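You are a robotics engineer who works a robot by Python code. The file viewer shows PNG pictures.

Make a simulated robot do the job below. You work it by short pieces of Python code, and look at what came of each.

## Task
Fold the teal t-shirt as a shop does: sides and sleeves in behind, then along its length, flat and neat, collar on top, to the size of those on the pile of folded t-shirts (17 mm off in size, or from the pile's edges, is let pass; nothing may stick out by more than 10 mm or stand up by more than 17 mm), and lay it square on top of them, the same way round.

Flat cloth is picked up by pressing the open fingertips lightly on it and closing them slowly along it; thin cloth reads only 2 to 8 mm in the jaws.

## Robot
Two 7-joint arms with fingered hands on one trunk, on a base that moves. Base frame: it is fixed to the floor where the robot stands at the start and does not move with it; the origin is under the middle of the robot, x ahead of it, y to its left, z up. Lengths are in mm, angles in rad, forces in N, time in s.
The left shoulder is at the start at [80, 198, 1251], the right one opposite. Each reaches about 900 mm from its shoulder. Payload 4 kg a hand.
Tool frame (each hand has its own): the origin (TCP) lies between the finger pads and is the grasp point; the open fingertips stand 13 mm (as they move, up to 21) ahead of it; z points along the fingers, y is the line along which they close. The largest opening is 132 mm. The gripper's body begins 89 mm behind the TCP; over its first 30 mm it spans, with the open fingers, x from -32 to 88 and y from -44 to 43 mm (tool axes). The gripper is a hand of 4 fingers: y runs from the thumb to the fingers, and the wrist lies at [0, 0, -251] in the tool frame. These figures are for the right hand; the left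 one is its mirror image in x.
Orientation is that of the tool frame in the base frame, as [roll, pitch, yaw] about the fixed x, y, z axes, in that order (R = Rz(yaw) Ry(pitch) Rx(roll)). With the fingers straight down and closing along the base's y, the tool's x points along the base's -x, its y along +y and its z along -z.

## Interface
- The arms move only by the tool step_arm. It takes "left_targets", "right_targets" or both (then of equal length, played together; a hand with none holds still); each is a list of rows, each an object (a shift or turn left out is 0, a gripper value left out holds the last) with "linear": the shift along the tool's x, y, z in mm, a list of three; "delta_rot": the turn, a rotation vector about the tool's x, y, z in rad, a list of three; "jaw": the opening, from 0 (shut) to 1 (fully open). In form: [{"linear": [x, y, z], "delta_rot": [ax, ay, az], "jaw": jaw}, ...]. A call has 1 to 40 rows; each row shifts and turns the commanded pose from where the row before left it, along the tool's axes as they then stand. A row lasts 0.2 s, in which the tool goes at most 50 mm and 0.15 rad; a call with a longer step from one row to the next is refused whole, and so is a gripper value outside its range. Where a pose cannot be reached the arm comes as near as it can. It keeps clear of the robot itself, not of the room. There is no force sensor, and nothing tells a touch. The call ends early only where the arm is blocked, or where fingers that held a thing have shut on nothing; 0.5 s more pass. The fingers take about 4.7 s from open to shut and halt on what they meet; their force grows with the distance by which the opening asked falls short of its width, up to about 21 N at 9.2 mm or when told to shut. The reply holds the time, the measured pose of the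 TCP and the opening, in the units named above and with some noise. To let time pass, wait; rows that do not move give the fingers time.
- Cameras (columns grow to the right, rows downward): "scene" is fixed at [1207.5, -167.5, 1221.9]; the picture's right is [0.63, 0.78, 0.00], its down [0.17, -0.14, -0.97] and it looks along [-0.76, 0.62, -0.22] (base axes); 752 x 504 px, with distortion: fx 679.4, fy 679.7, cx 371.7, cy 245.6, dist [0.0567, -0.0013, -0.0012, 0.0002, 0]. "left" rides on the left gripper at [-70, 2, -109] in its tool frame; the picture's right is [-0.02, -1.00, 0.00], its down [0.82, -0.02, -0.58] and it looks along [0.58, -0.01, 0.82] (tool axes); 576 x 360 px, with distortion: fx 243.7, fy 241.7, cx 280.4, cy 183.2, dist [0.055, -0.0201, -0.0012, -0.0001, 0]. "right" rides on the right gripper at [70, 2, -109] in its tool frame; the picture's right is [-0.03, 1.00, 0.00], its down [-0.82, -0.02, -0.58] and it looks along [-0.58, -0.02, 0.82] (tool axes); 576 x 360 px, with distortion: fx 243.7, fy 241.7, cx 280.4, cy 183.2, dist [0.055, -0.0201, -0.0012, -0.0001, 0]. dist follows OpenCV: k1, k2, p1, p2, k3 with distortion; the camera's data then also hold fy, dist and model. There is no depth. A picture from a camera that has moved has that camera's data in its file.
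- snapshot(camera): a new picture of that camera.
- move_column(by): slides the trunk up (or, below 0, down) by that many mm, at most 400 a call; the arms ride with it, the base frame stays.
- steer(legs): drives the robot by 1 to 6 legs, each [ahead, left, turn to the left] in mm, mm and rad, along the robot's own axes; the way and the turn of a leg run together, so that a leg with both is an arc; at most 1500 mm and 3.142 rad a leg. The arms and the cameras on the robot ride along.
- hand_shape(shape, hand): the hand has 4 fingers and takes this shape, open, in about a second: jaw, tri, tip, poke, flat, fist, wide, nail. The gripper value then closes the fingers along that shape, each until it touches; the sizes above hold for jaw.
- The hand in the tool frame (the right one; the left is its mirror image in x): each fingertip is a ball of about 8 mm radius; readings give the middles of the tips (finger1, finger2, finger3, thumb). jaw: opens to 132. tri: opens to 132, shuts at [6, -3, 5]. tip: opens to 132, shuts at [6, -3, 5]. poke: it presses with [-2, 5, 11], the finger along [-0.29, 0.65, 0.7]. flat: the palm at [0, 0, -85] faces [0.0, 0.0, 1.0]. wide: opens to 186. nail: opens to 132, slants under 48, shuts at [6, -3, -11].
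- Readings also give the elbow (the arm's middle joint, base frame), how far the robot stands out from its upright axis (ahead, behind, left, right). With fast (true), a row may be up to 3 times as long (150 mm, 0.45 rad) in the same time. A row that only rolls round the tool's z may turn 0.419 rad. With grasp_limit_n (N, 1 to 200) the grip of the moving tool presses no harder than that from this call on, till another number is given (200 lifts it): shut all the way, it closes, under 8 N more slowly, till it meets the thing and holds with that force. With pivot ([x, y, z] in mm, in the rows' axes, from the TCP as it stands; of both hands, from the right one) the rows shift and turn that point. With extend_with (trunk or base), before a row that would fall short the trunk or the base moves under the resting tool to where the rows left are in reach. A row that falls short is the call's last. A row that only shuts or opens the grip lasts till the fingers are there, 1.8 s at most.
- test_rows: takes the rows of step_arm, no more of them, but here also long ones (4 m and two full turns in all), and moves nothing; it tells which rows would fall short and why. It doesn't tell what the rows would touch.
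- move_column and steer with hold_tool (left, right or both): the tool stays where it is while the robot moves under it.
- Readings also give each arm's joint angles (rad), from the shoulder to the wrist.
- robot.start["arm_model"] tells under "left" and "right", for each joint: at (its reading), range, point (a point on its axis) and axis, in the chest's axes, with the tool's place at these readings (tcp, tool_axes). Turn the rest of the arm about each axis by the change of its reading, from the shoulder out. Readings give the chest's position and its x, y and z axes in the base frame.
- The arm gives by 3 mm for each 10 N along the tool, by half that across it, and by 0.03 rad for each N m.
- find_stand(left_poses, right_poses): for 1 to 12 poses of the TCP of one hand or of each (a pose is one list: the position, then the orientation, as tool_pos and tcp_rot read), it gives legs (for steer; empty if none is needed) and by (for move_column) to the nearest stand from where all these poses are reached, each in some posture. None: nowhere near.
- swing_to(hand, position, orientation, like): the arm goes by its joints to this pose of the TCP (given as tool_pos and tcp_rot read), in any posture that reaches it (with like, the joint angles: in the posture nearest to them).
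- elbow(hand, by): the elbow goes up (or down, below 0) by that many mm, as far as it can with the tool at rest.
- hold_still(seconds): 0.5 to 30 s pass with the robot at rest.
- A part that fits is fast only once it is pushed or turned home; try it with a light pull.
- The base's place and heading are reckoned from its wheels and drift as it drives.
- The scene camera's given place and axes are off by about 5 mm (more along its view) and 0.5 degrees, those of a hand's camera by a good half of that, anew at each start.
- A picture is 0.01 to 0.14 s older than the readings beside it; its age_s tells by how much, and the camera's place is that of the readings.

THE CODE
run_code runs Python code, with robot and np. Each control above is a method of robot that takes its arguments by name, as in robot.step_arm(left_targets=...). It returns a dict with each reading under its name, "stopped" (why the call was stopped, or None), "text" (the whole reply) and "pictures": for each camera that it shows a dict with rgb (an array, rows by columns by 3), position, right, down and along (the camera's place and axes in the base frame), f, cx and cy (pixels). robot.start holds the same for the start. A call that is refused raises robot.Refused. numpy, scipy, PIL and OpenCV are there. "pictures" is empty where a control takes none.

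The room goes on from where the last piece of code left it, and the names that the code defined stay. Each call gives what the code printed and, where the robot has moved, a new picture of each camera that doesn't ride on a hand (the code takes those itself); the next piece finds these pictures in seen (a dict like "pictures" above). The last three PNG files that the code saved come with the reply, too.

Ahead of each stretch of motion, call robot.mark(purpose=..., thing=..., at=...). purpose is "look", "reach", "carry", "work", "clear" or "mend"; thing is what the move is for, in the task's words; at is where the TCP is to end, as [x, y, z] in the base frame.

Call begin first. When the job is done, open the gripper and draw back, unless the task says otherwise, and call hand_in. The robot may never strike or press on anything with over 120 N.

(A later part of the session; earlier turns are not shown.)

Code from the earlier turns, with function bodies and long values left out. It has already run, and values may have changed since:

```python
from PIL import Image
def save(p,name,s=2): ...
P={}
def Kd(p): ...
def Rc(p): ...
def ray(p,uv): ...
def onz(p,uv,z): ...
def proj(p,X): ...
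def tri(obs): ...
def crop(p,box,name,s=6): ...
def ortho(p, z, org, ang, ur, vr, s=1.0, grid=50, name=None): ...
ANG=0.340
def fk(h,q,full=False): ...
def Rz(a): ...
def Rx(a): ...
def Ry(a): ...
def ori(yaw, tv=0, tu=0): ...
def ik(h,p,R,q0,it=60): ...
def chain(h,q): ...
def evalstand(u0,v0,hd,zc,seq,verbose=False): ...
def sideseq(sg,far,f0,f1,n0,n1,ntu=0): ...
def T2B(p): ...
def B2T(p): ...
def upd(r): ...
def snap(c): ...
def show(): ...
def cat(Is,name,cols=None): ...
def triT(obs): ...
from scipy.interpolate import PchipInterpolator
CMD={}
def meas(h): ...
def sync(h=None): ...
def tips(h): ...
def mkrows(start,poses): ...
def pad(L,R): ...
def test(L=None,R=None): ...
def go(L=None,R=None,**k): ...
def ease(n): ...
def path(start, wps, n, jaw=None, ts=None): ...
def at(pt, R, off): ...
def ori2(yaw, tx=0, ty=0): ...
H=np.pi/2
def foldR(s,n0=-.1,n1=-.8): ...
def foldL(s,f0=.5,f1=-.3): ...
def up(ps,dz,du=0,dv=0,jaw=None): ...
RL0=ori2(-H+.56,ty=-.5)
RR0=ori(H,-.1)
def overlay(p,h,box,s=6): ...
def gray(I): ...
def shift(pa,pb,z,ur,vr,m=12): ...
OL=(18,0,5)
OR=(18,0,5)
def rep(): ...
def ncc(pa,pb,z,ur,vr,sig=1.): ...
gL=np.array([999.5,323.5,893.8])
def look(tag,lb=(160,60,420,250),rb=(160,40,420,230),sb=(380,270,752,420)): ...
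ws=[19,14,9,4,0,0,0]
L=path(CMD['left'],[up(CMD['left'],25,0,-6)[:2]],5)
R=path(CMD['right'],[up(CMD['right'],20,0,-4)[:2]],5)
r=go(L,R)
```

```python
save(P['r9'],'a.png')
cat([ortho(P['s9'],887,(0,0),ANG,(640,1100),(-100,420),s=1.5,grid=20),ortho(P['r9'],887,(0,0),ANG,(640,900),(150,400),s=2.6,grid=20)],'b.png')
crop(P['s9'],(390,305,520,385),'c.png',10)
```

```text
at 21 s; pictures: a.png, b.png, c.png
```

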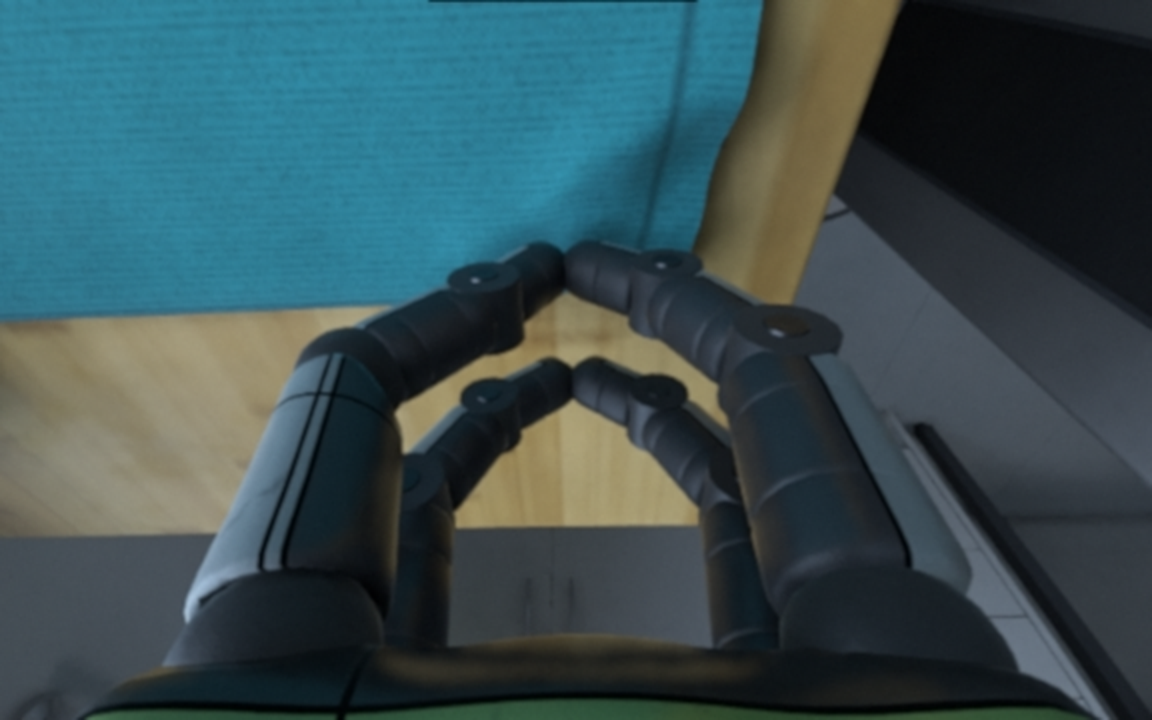

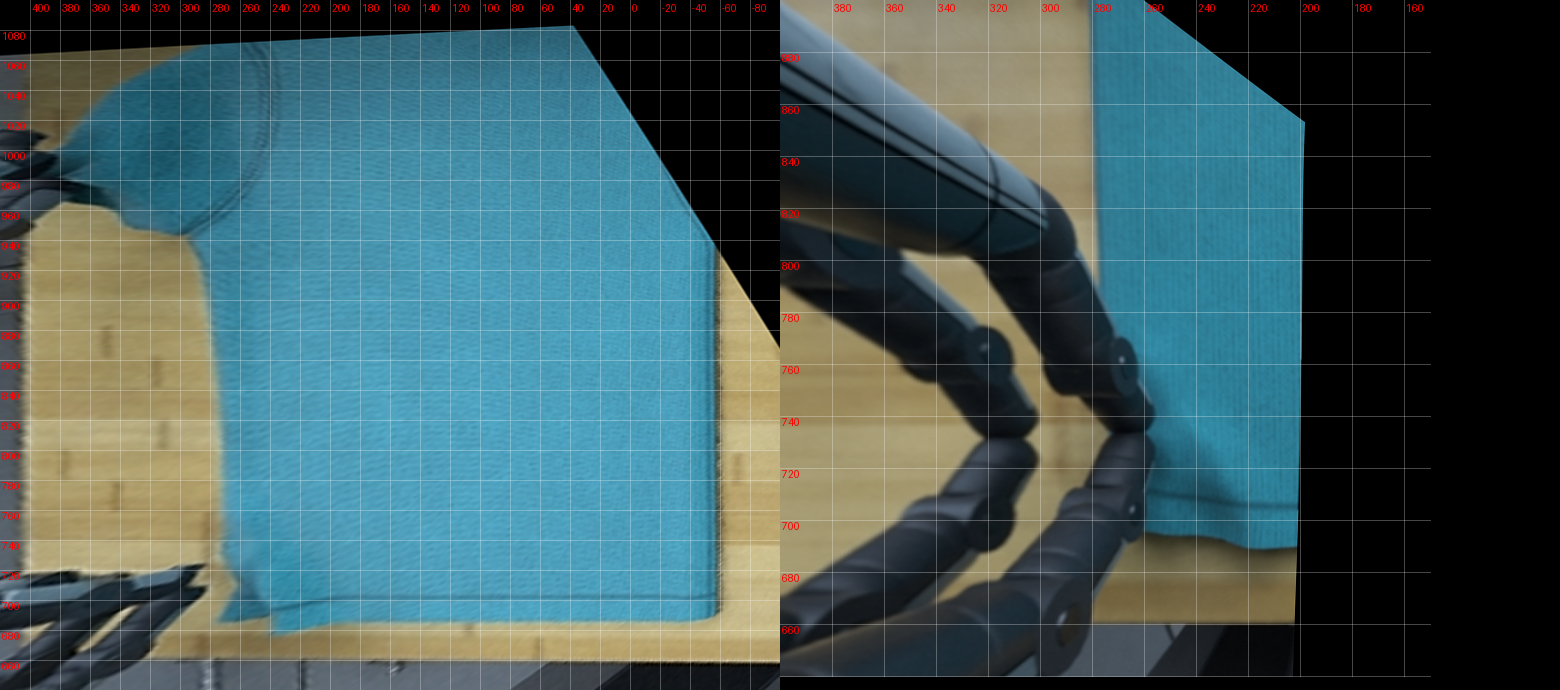

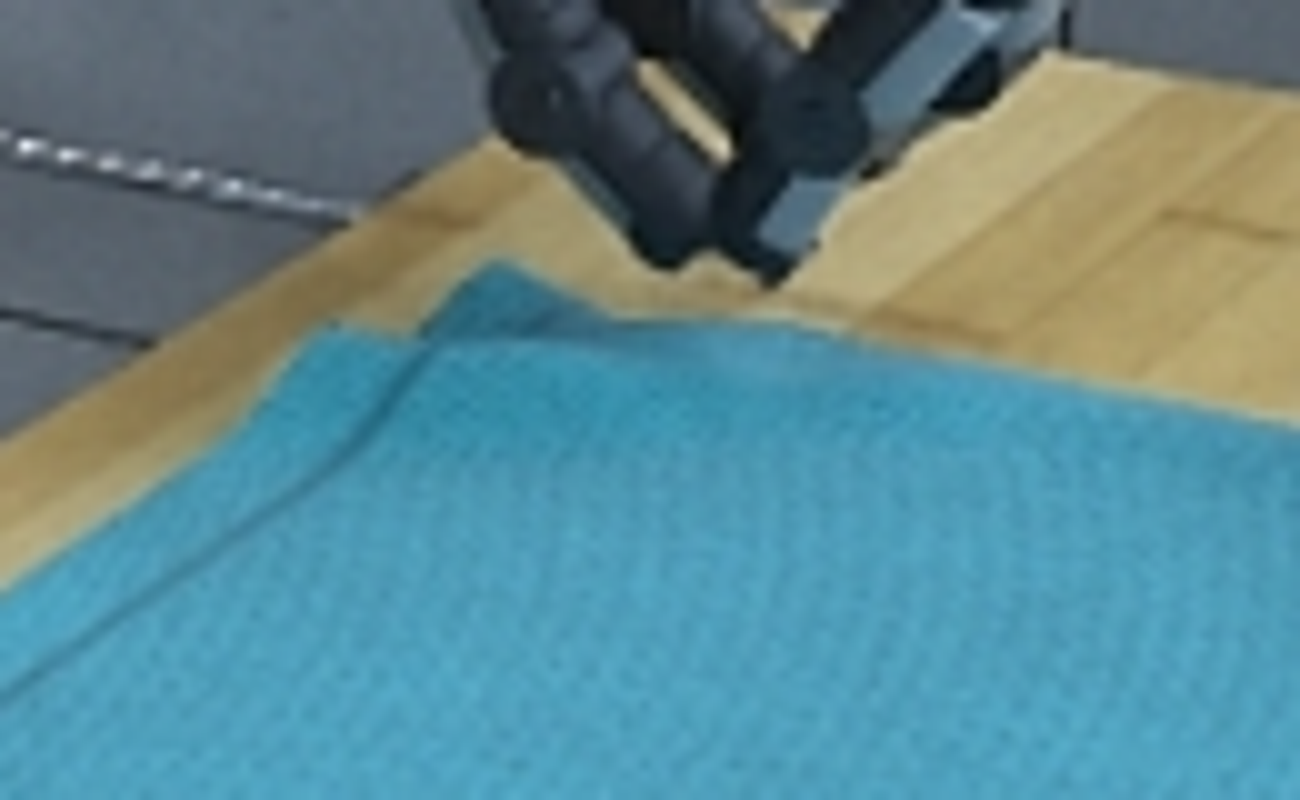

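```python
sync()
robot.mark(purpose='mend',thing='teal t-shirt, pinch hem corner anew',at=list(T2B([734,269,898])))
gR=np.array([734,251,892.5])
R=path(CMD['right'],[at(gR+[0,0,12],RR0,OR)],10,jaw=52)+path(at(gR+[0,0,12],RR0,OR),[at(gR,RR0,OR)],3,jaw=52)
r=go(None,R);rep()
ws=[47,42,37,32,27,22,17,12,6,0,0]
R=[at(gR+[0,0,-1.5*min(1,(i+1)/6)],RR0,OR)+(w,) for i,w in enumerate(ws)]
r=go(None,R);rep()
look('10')
```

```text
right [734.  268.9 902.6] err [-0.   0.5  3.3] rot err [-1.  2.  4.] w 52.2
left [[-17.8, 5.2, 6.4], [18.8, 4.4, 6.4], [17.9, -10.5, 5.2], [-18.7, -3.0, 5.6]] 
 [[1020.8  293.4  935.2]
 [1003.2  320.3  917.7]
 [ 990.7  312.3  919.2]
 [1014.1  288.8  936.3]]
right [[18.2, 34.9, 4.9], [-17.8, 36.1, 5.7], [-18.1, -35.5, 6.9], [17.8, -34.2, 5.0]] 
 [[699.2 251.2 896. ]
 [697.8 287.  898.7]
 [769.4 287.7 897.5]
 [768.3 251.8 895.8]]
right [734.9 268.2 900.4] err [ 0.9 -0.2  2.6] rot err [-2. -6.  5.] w 10.7
left [[-17.8, 5.2, 6.4], [18.8, 4.4, 6.4], [17.9, -10.5, 5.2], [-18.7, -3.0, 5.6]] 
 [[1021.2  293.4  935. ]
 [1003.6  320.3  917.5]
 [ 991.1  312.2  919. ]
 [1014.5  288.7  936.1]]
right [[17.9, 6.9, 2.2], [-17.9, 5.0, 0.7], [-18.6, -4.3, 1.7], [17.9, -10.6, 2.8]] 
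 [[728.1 250.5 896.4]
 [729.8 286.  901.4]
 [739.1 286.9 900.6]
 [745.6 250.7 895.9]]
at 32 s; pictures: scene, a.png, b.png, c.png
```

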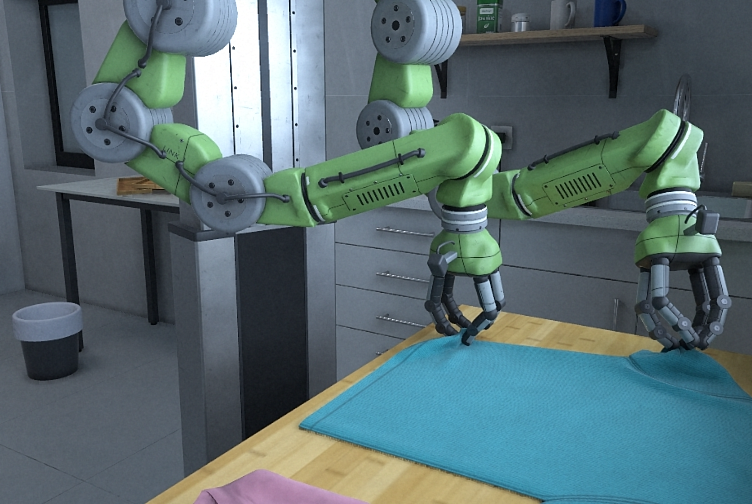

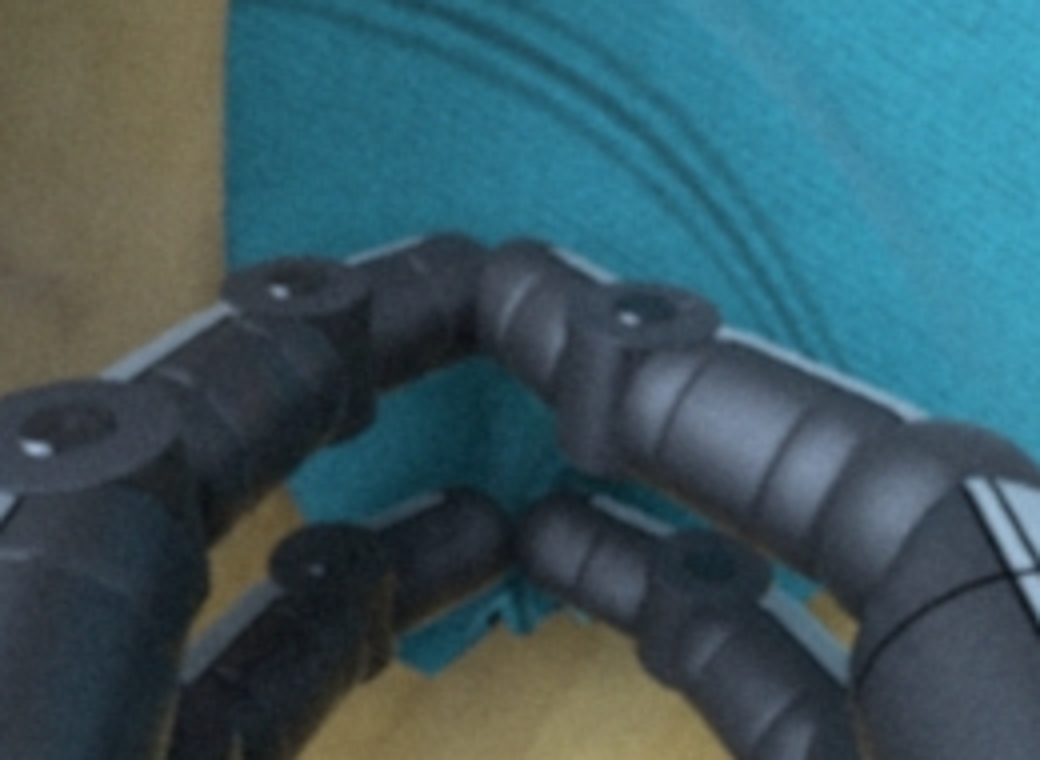

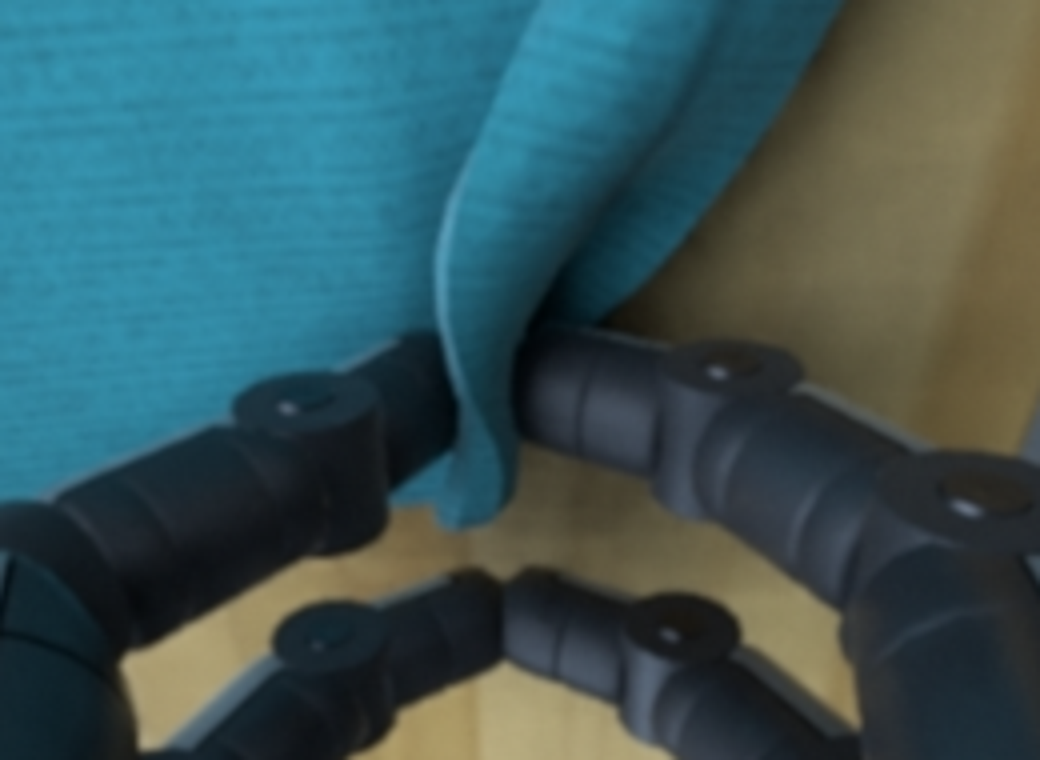

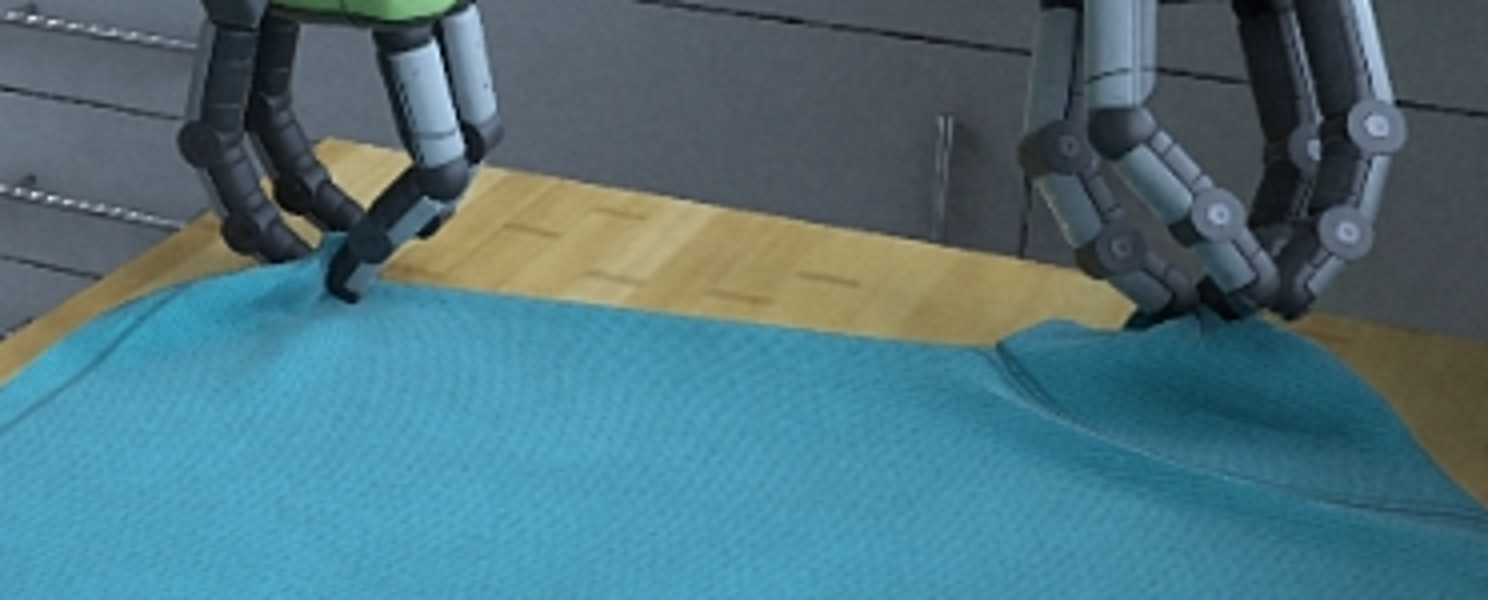

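```python
ortho(P['s10'],886,(0,0),ANG,(640,1100),(-120,420),s=2,grid=20,name='a.png')
ortho(P['l10'],887,(0,0),ANG,(820,1180),(140,420),s=2.5,grid=20,name='b.png')
save(P['r10'],'c.png')
```

```text
at 32 s; pictures: a.png, b.png, c.png
```

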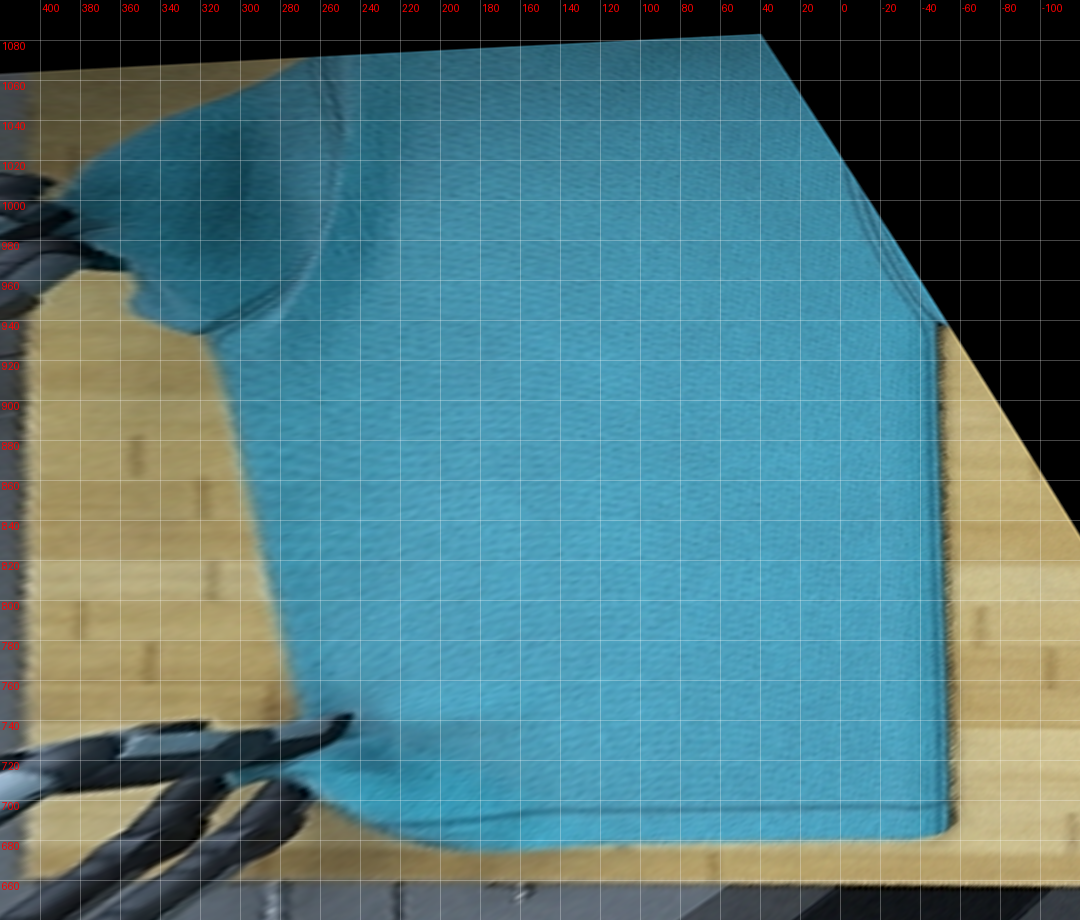

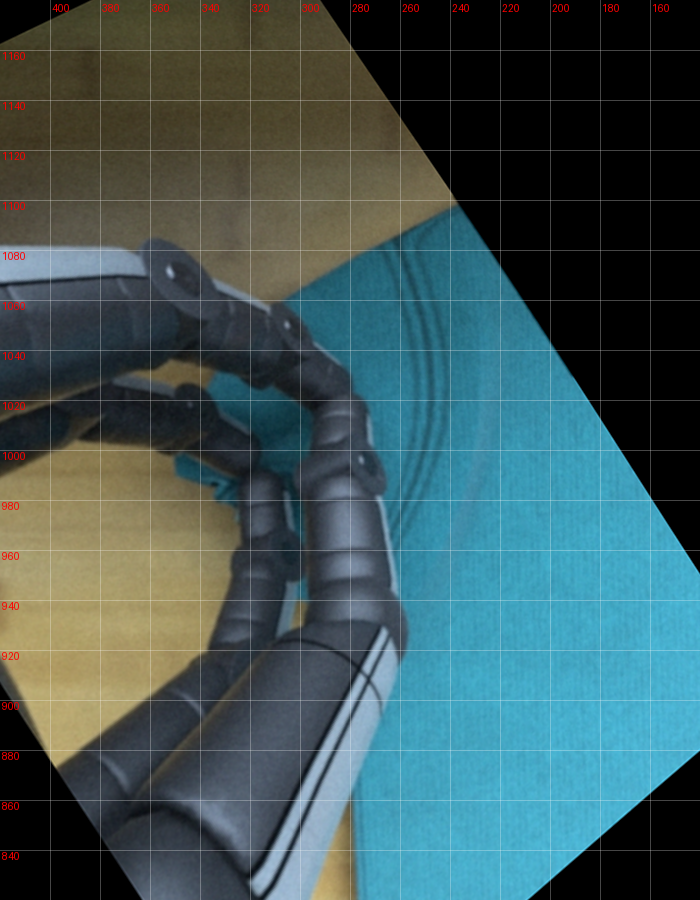

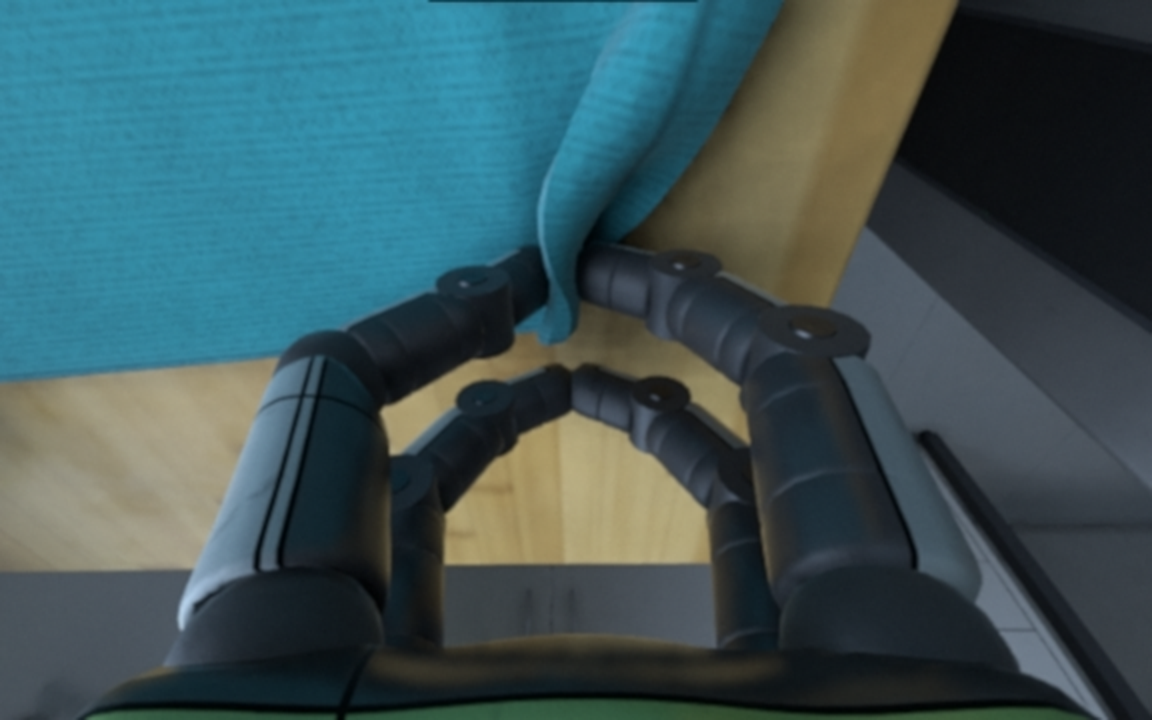

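```python
robot.mark(purpose='work',thing='teal t-shirt, fold left side in',at=list(T2B([1000,65,922])))
OR=(18,0,3)
ts5=np.linspace(0,1,5)
pL0=CMD['left'][0]+CMD['left'][1]@np.array(OL);pR0=CMD['right'][0]+CMD['right'][1]@np.array(OR)
print(pL0,pR0)
fLp=PchipInterpolator(ts5,np.array([pL0,(997,283,967),(998,212,999),(999,135,974),(999,82,922)]))
fRp=PchipInterpolator(ts5,np.array([pR0,(737,235,924),(741,200,940),(743,168,932),(743,151,912)]))
def FL(s):return at(fLp(s),ori2(-H+.56*(1-2*s),ty=-(.5-.8*s)),OL)
def FR(s):return at(fRp(s),ori(H,-.1-.7*s),OR)
sv=.6*ease(15)
r=go([FL(s) for s in sv],[FR(s) for s in sv]);rep()
look('11',lb=(0,0,576,360),rb=(0,0,576,360),sb=(280,220,752,504))
```

```text
[1000.1  318.   919.3] [734.  250.8 893. ]
left [996.6 161.6 999.3] err [ 0.1 -0.9  0.5] rot err [ 3. -2.  4.] w 0.0
right [741.4 199.7 950.5] err [-0.7 -0.5  0.7] rot err [-3.  3. -3.] w 9.6
left [[-17.8, 5.2, 6.4], [18.2, 4.4, 5.2], [17.9, -10.5, 5.2], [-18.7, -3.0, 5.6]] 
 [[ 999.9  143.2  993.2]
 [1003.   179.1  993.8]
 [ 988.1  180.4  993.8]
 [ 991.6  143.2  994. ]]
right [[18.2, 7.5, 3.6], [-18.0, 4.8, 2.4], [-17.8, -5.7, 1.8], [17.9, -8.8, 2.7]] 
 [[733.8 185.7 938.4]
 [736.7 216.5 957.3]
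 [747.2 216.  957.7]
 [750.1 185.4 939.3]]
at 38 s; pictures: scene, a.png, b.png, c.png
```

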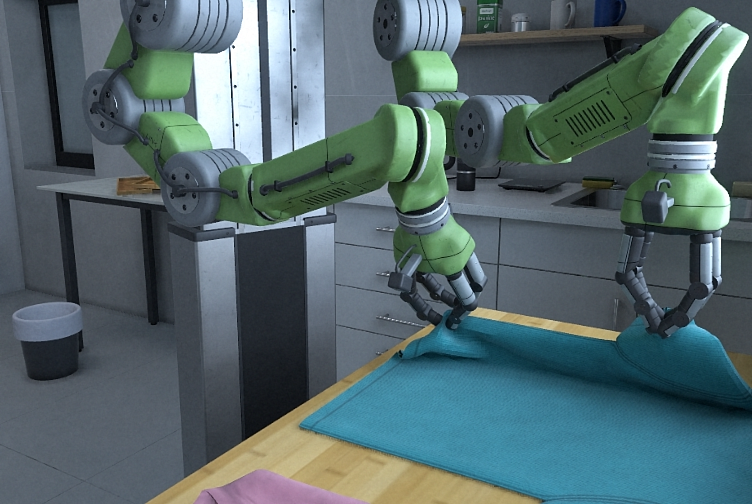

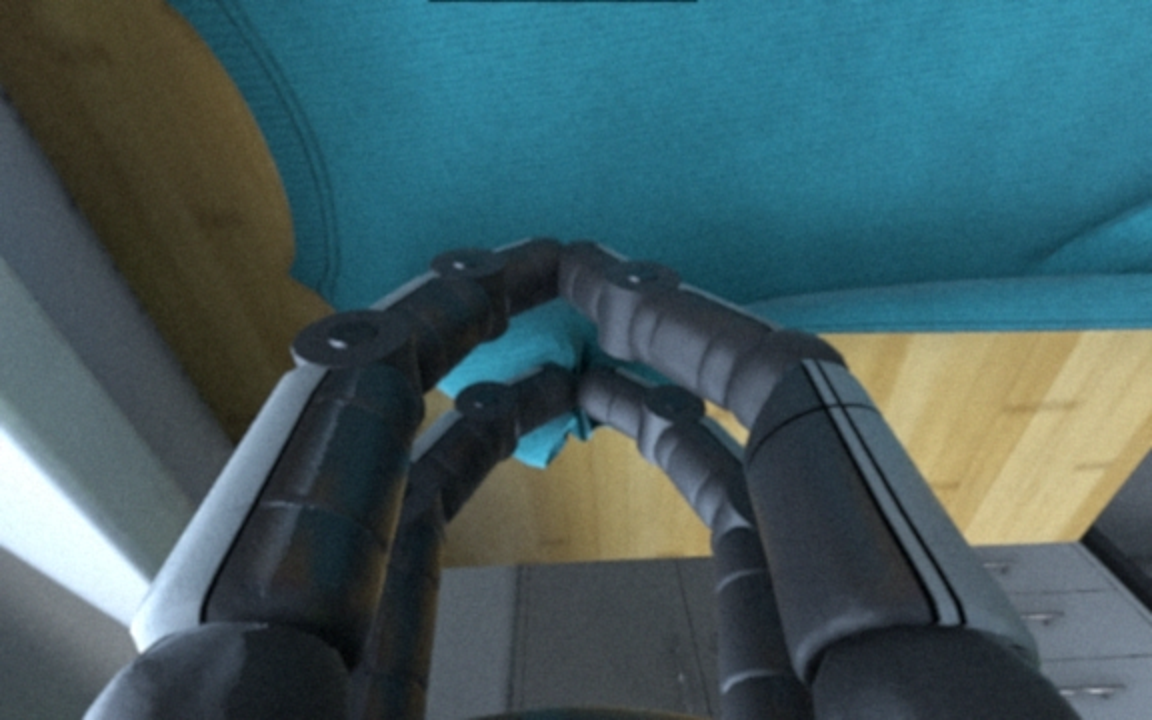

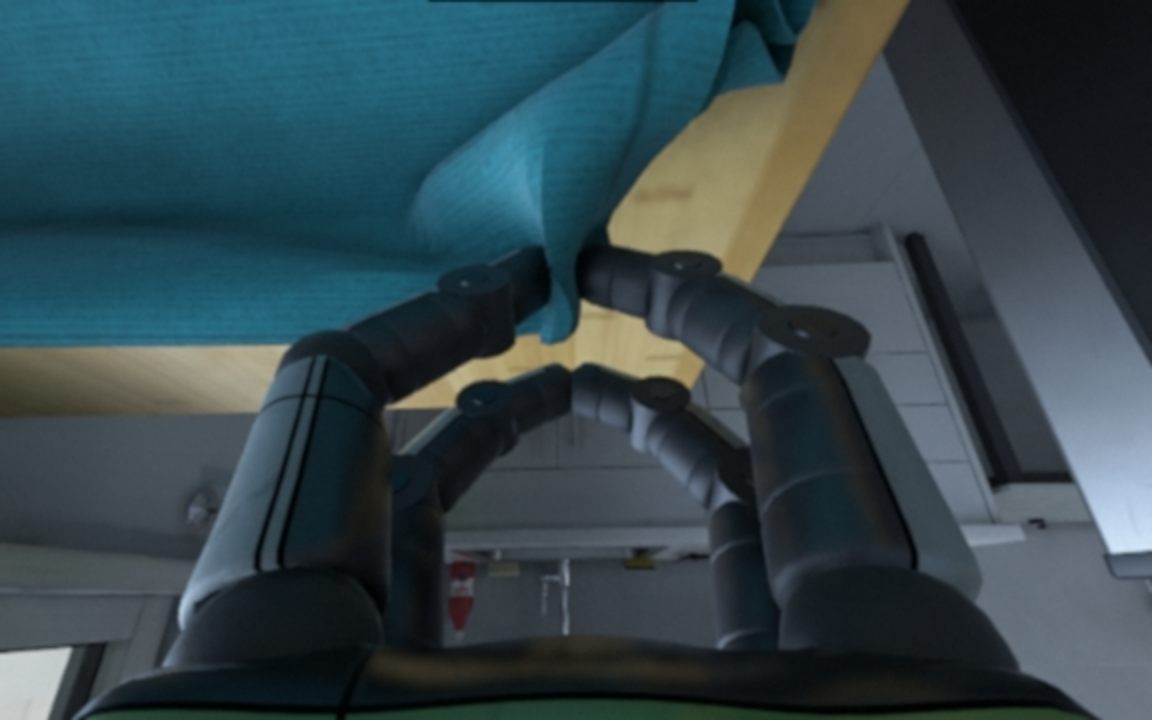

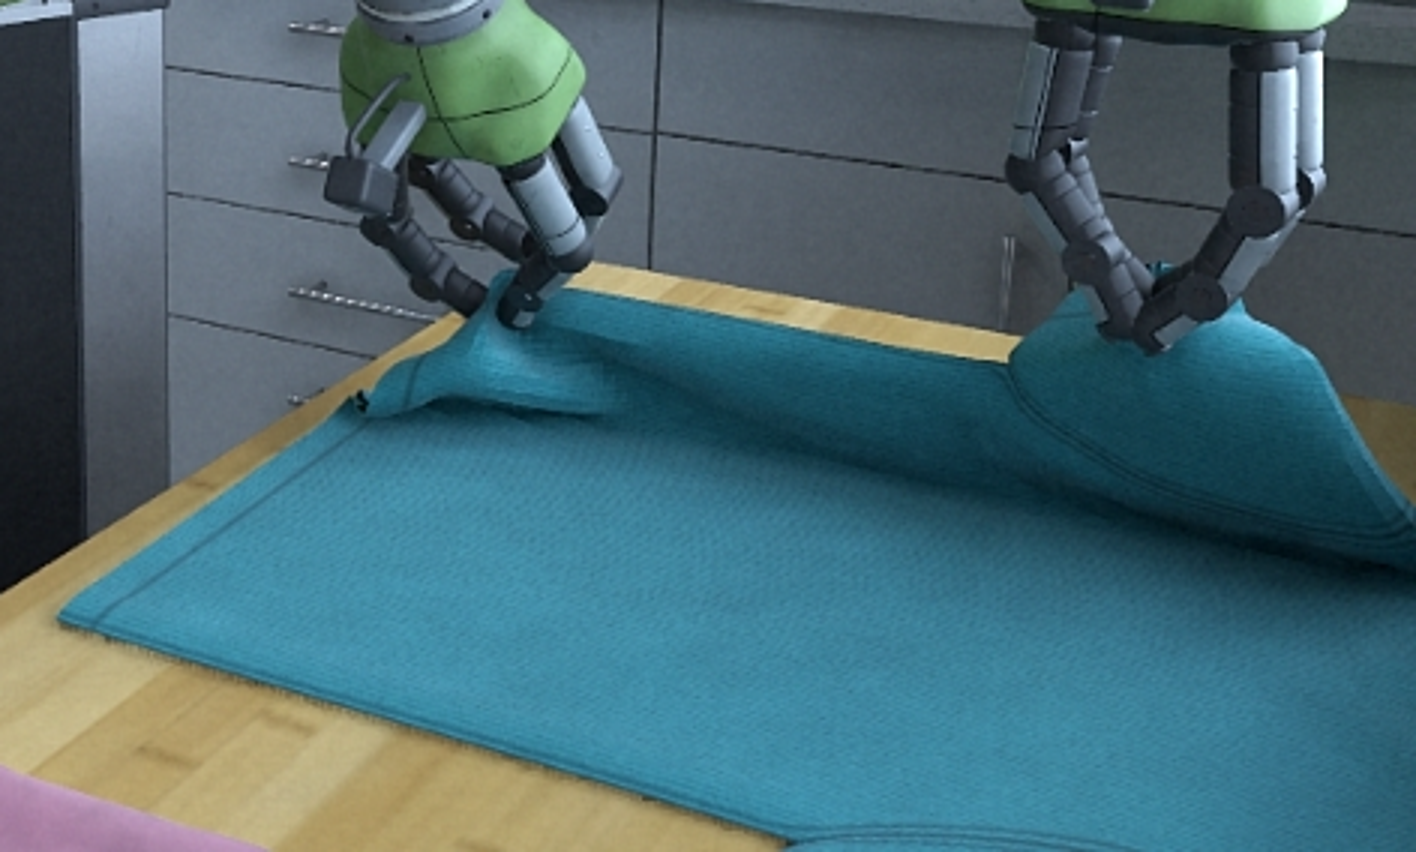

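```python
robot.mark(purpose='mend',thing='teal t-shirt, straighten the hem and let the ridge go',at=list(T2B([741,250,955])))
L=path(CMD['left'],[at((998,205,1003),FL(.52)[1],OL)],8)
R=path(CMD['right'],[at((741,236,946),ori(H,-.45),OR)],8)
r=go(L,R)
P['s12a']=snap('scene');P['r12a']=snap('right')
r=go(None,[CMD['right']+(w,) for w in(25,50,62)]);rep()
look('12',lb=(0,0,576,360),rb=(0,0,576,360),sb=(280,220,752,504))
cat([Image.fromarray(P['r12a']['rgb']).resize((1152,720)),Image.fromarray(P['s12a']['rgb']).crop((280,270,664,470)).resize((1152,600))],'a.png',1)
```

```text
left [ 997.9  187.2 1009.8] err [ 0.3 -0.2  0.3] rot err [2. 2. 1.] w 0.0
right [741.  250.9 957. ] err [0.  0.  0.5] rot err [-0. -3. -5.] w 9.6
right [740.9 250.4 957. ] err [-0.1 -0.5  0.5] rot err [-0. -3. -5.] w 61.0
left [[-17.8, 5.2, 6.4], [18.2, 4.4, 5.2], [17.9, -10.5, 5.2], [-18.7, -3.0, 5.6]] 
 [[1002.6  168.4 1005.1]
 [1002.6  204.4 1003.3]
 [ 987.7  204.4 1003.4]
 [ 994.4  167.7 1006. ]]
right [[18.4, 39.6, 4.5], [-17.5, 38.2, 5.1], [-17.2, -37.7, 3.6], [18.0, -38.6, 5.1]] 
 [[701.3 236.  944.8]
 [702.8 268.6 959.9]
 [778.7 267.3 961.4]
 [779.5 236.3 944.7]]
at 46 s; pictures: scene, b.png, c.png, a.png
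```

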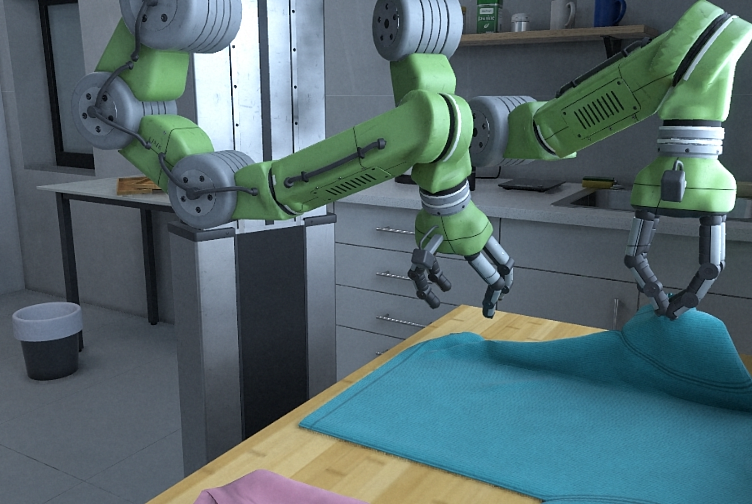

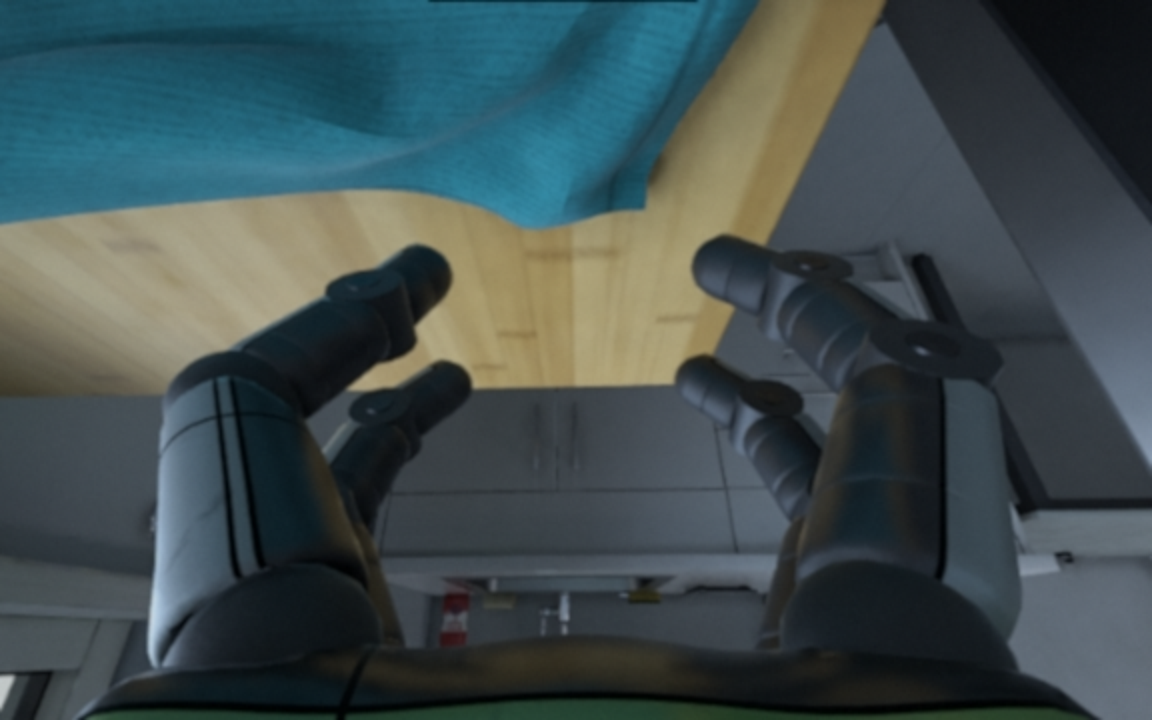

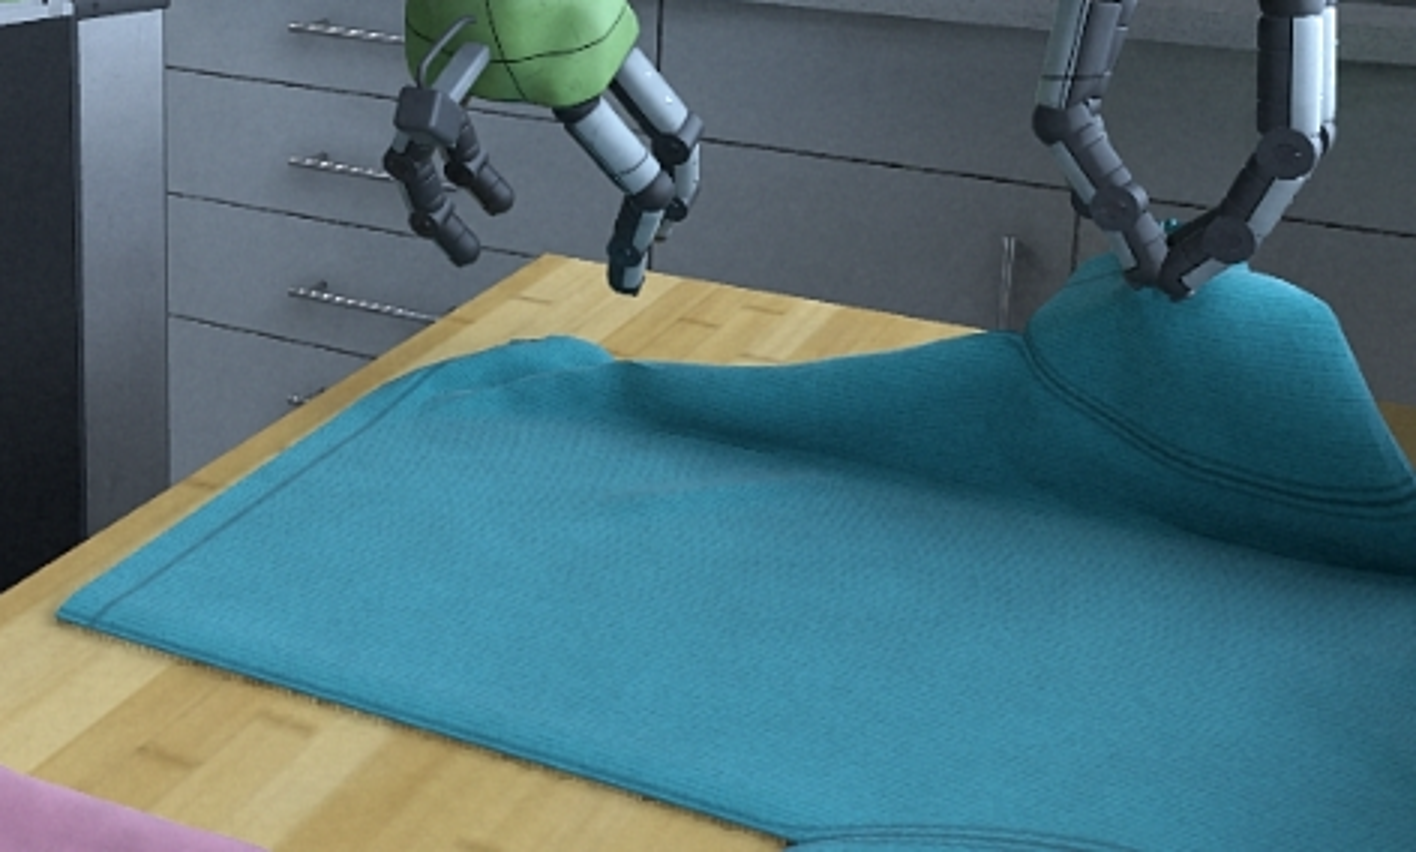

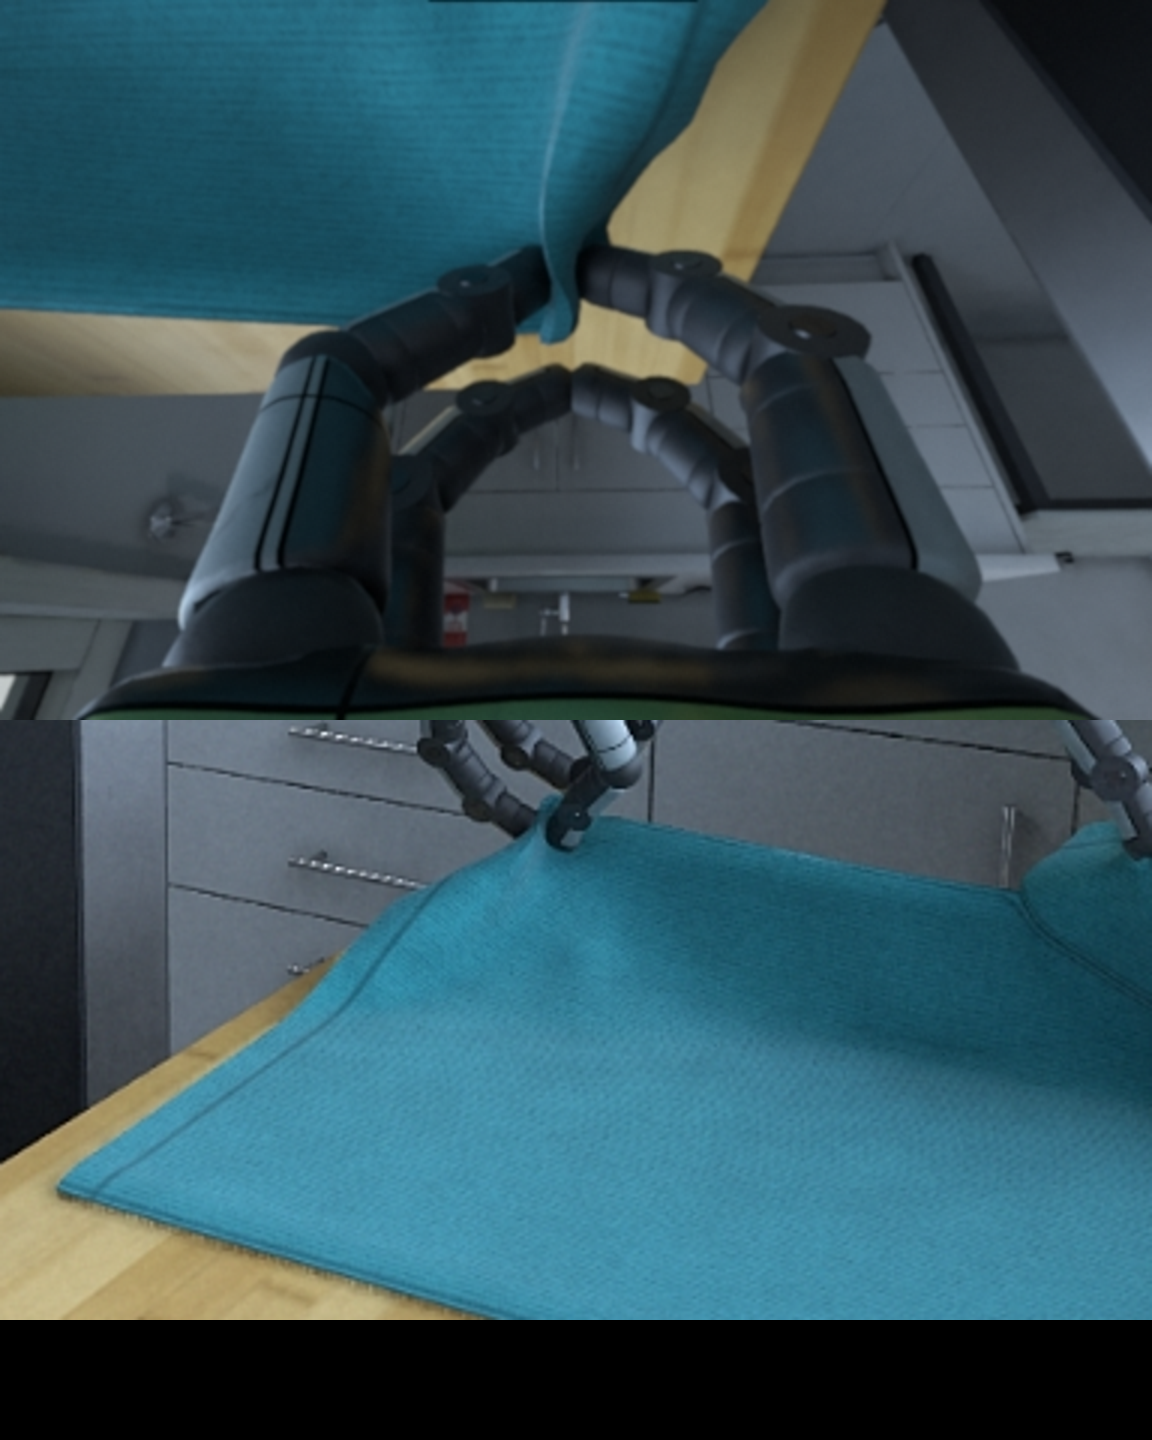

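```python
crop(P['s12'],(390,305,520,385),'a.png',10)
crop(P['r12'],(150,30,380,150),'b.png',5)
print('apex',triT([(P['r12'],(266,114)),(P['s12'],(465,332))]))
print('corner',triT([(P['r12'],(323,104)),(P['s12'],(450,333.5))]))
print('dip',triT([(P['r12'],(195,95)),(P['s12'],(486,341))]))
save(P['l12'],'c.png')
```

```text
apex (array([744.2, 246.7, 909.4]), [7.9, 7.9])
corner (array([709.1, 264.6, 890.6]), [1.8, 1.8])
dip (array([781.4, 228.1, 911.5]), [8.6, 8.6])
at 46 s; pictures: a.png, b.png, c.png
```

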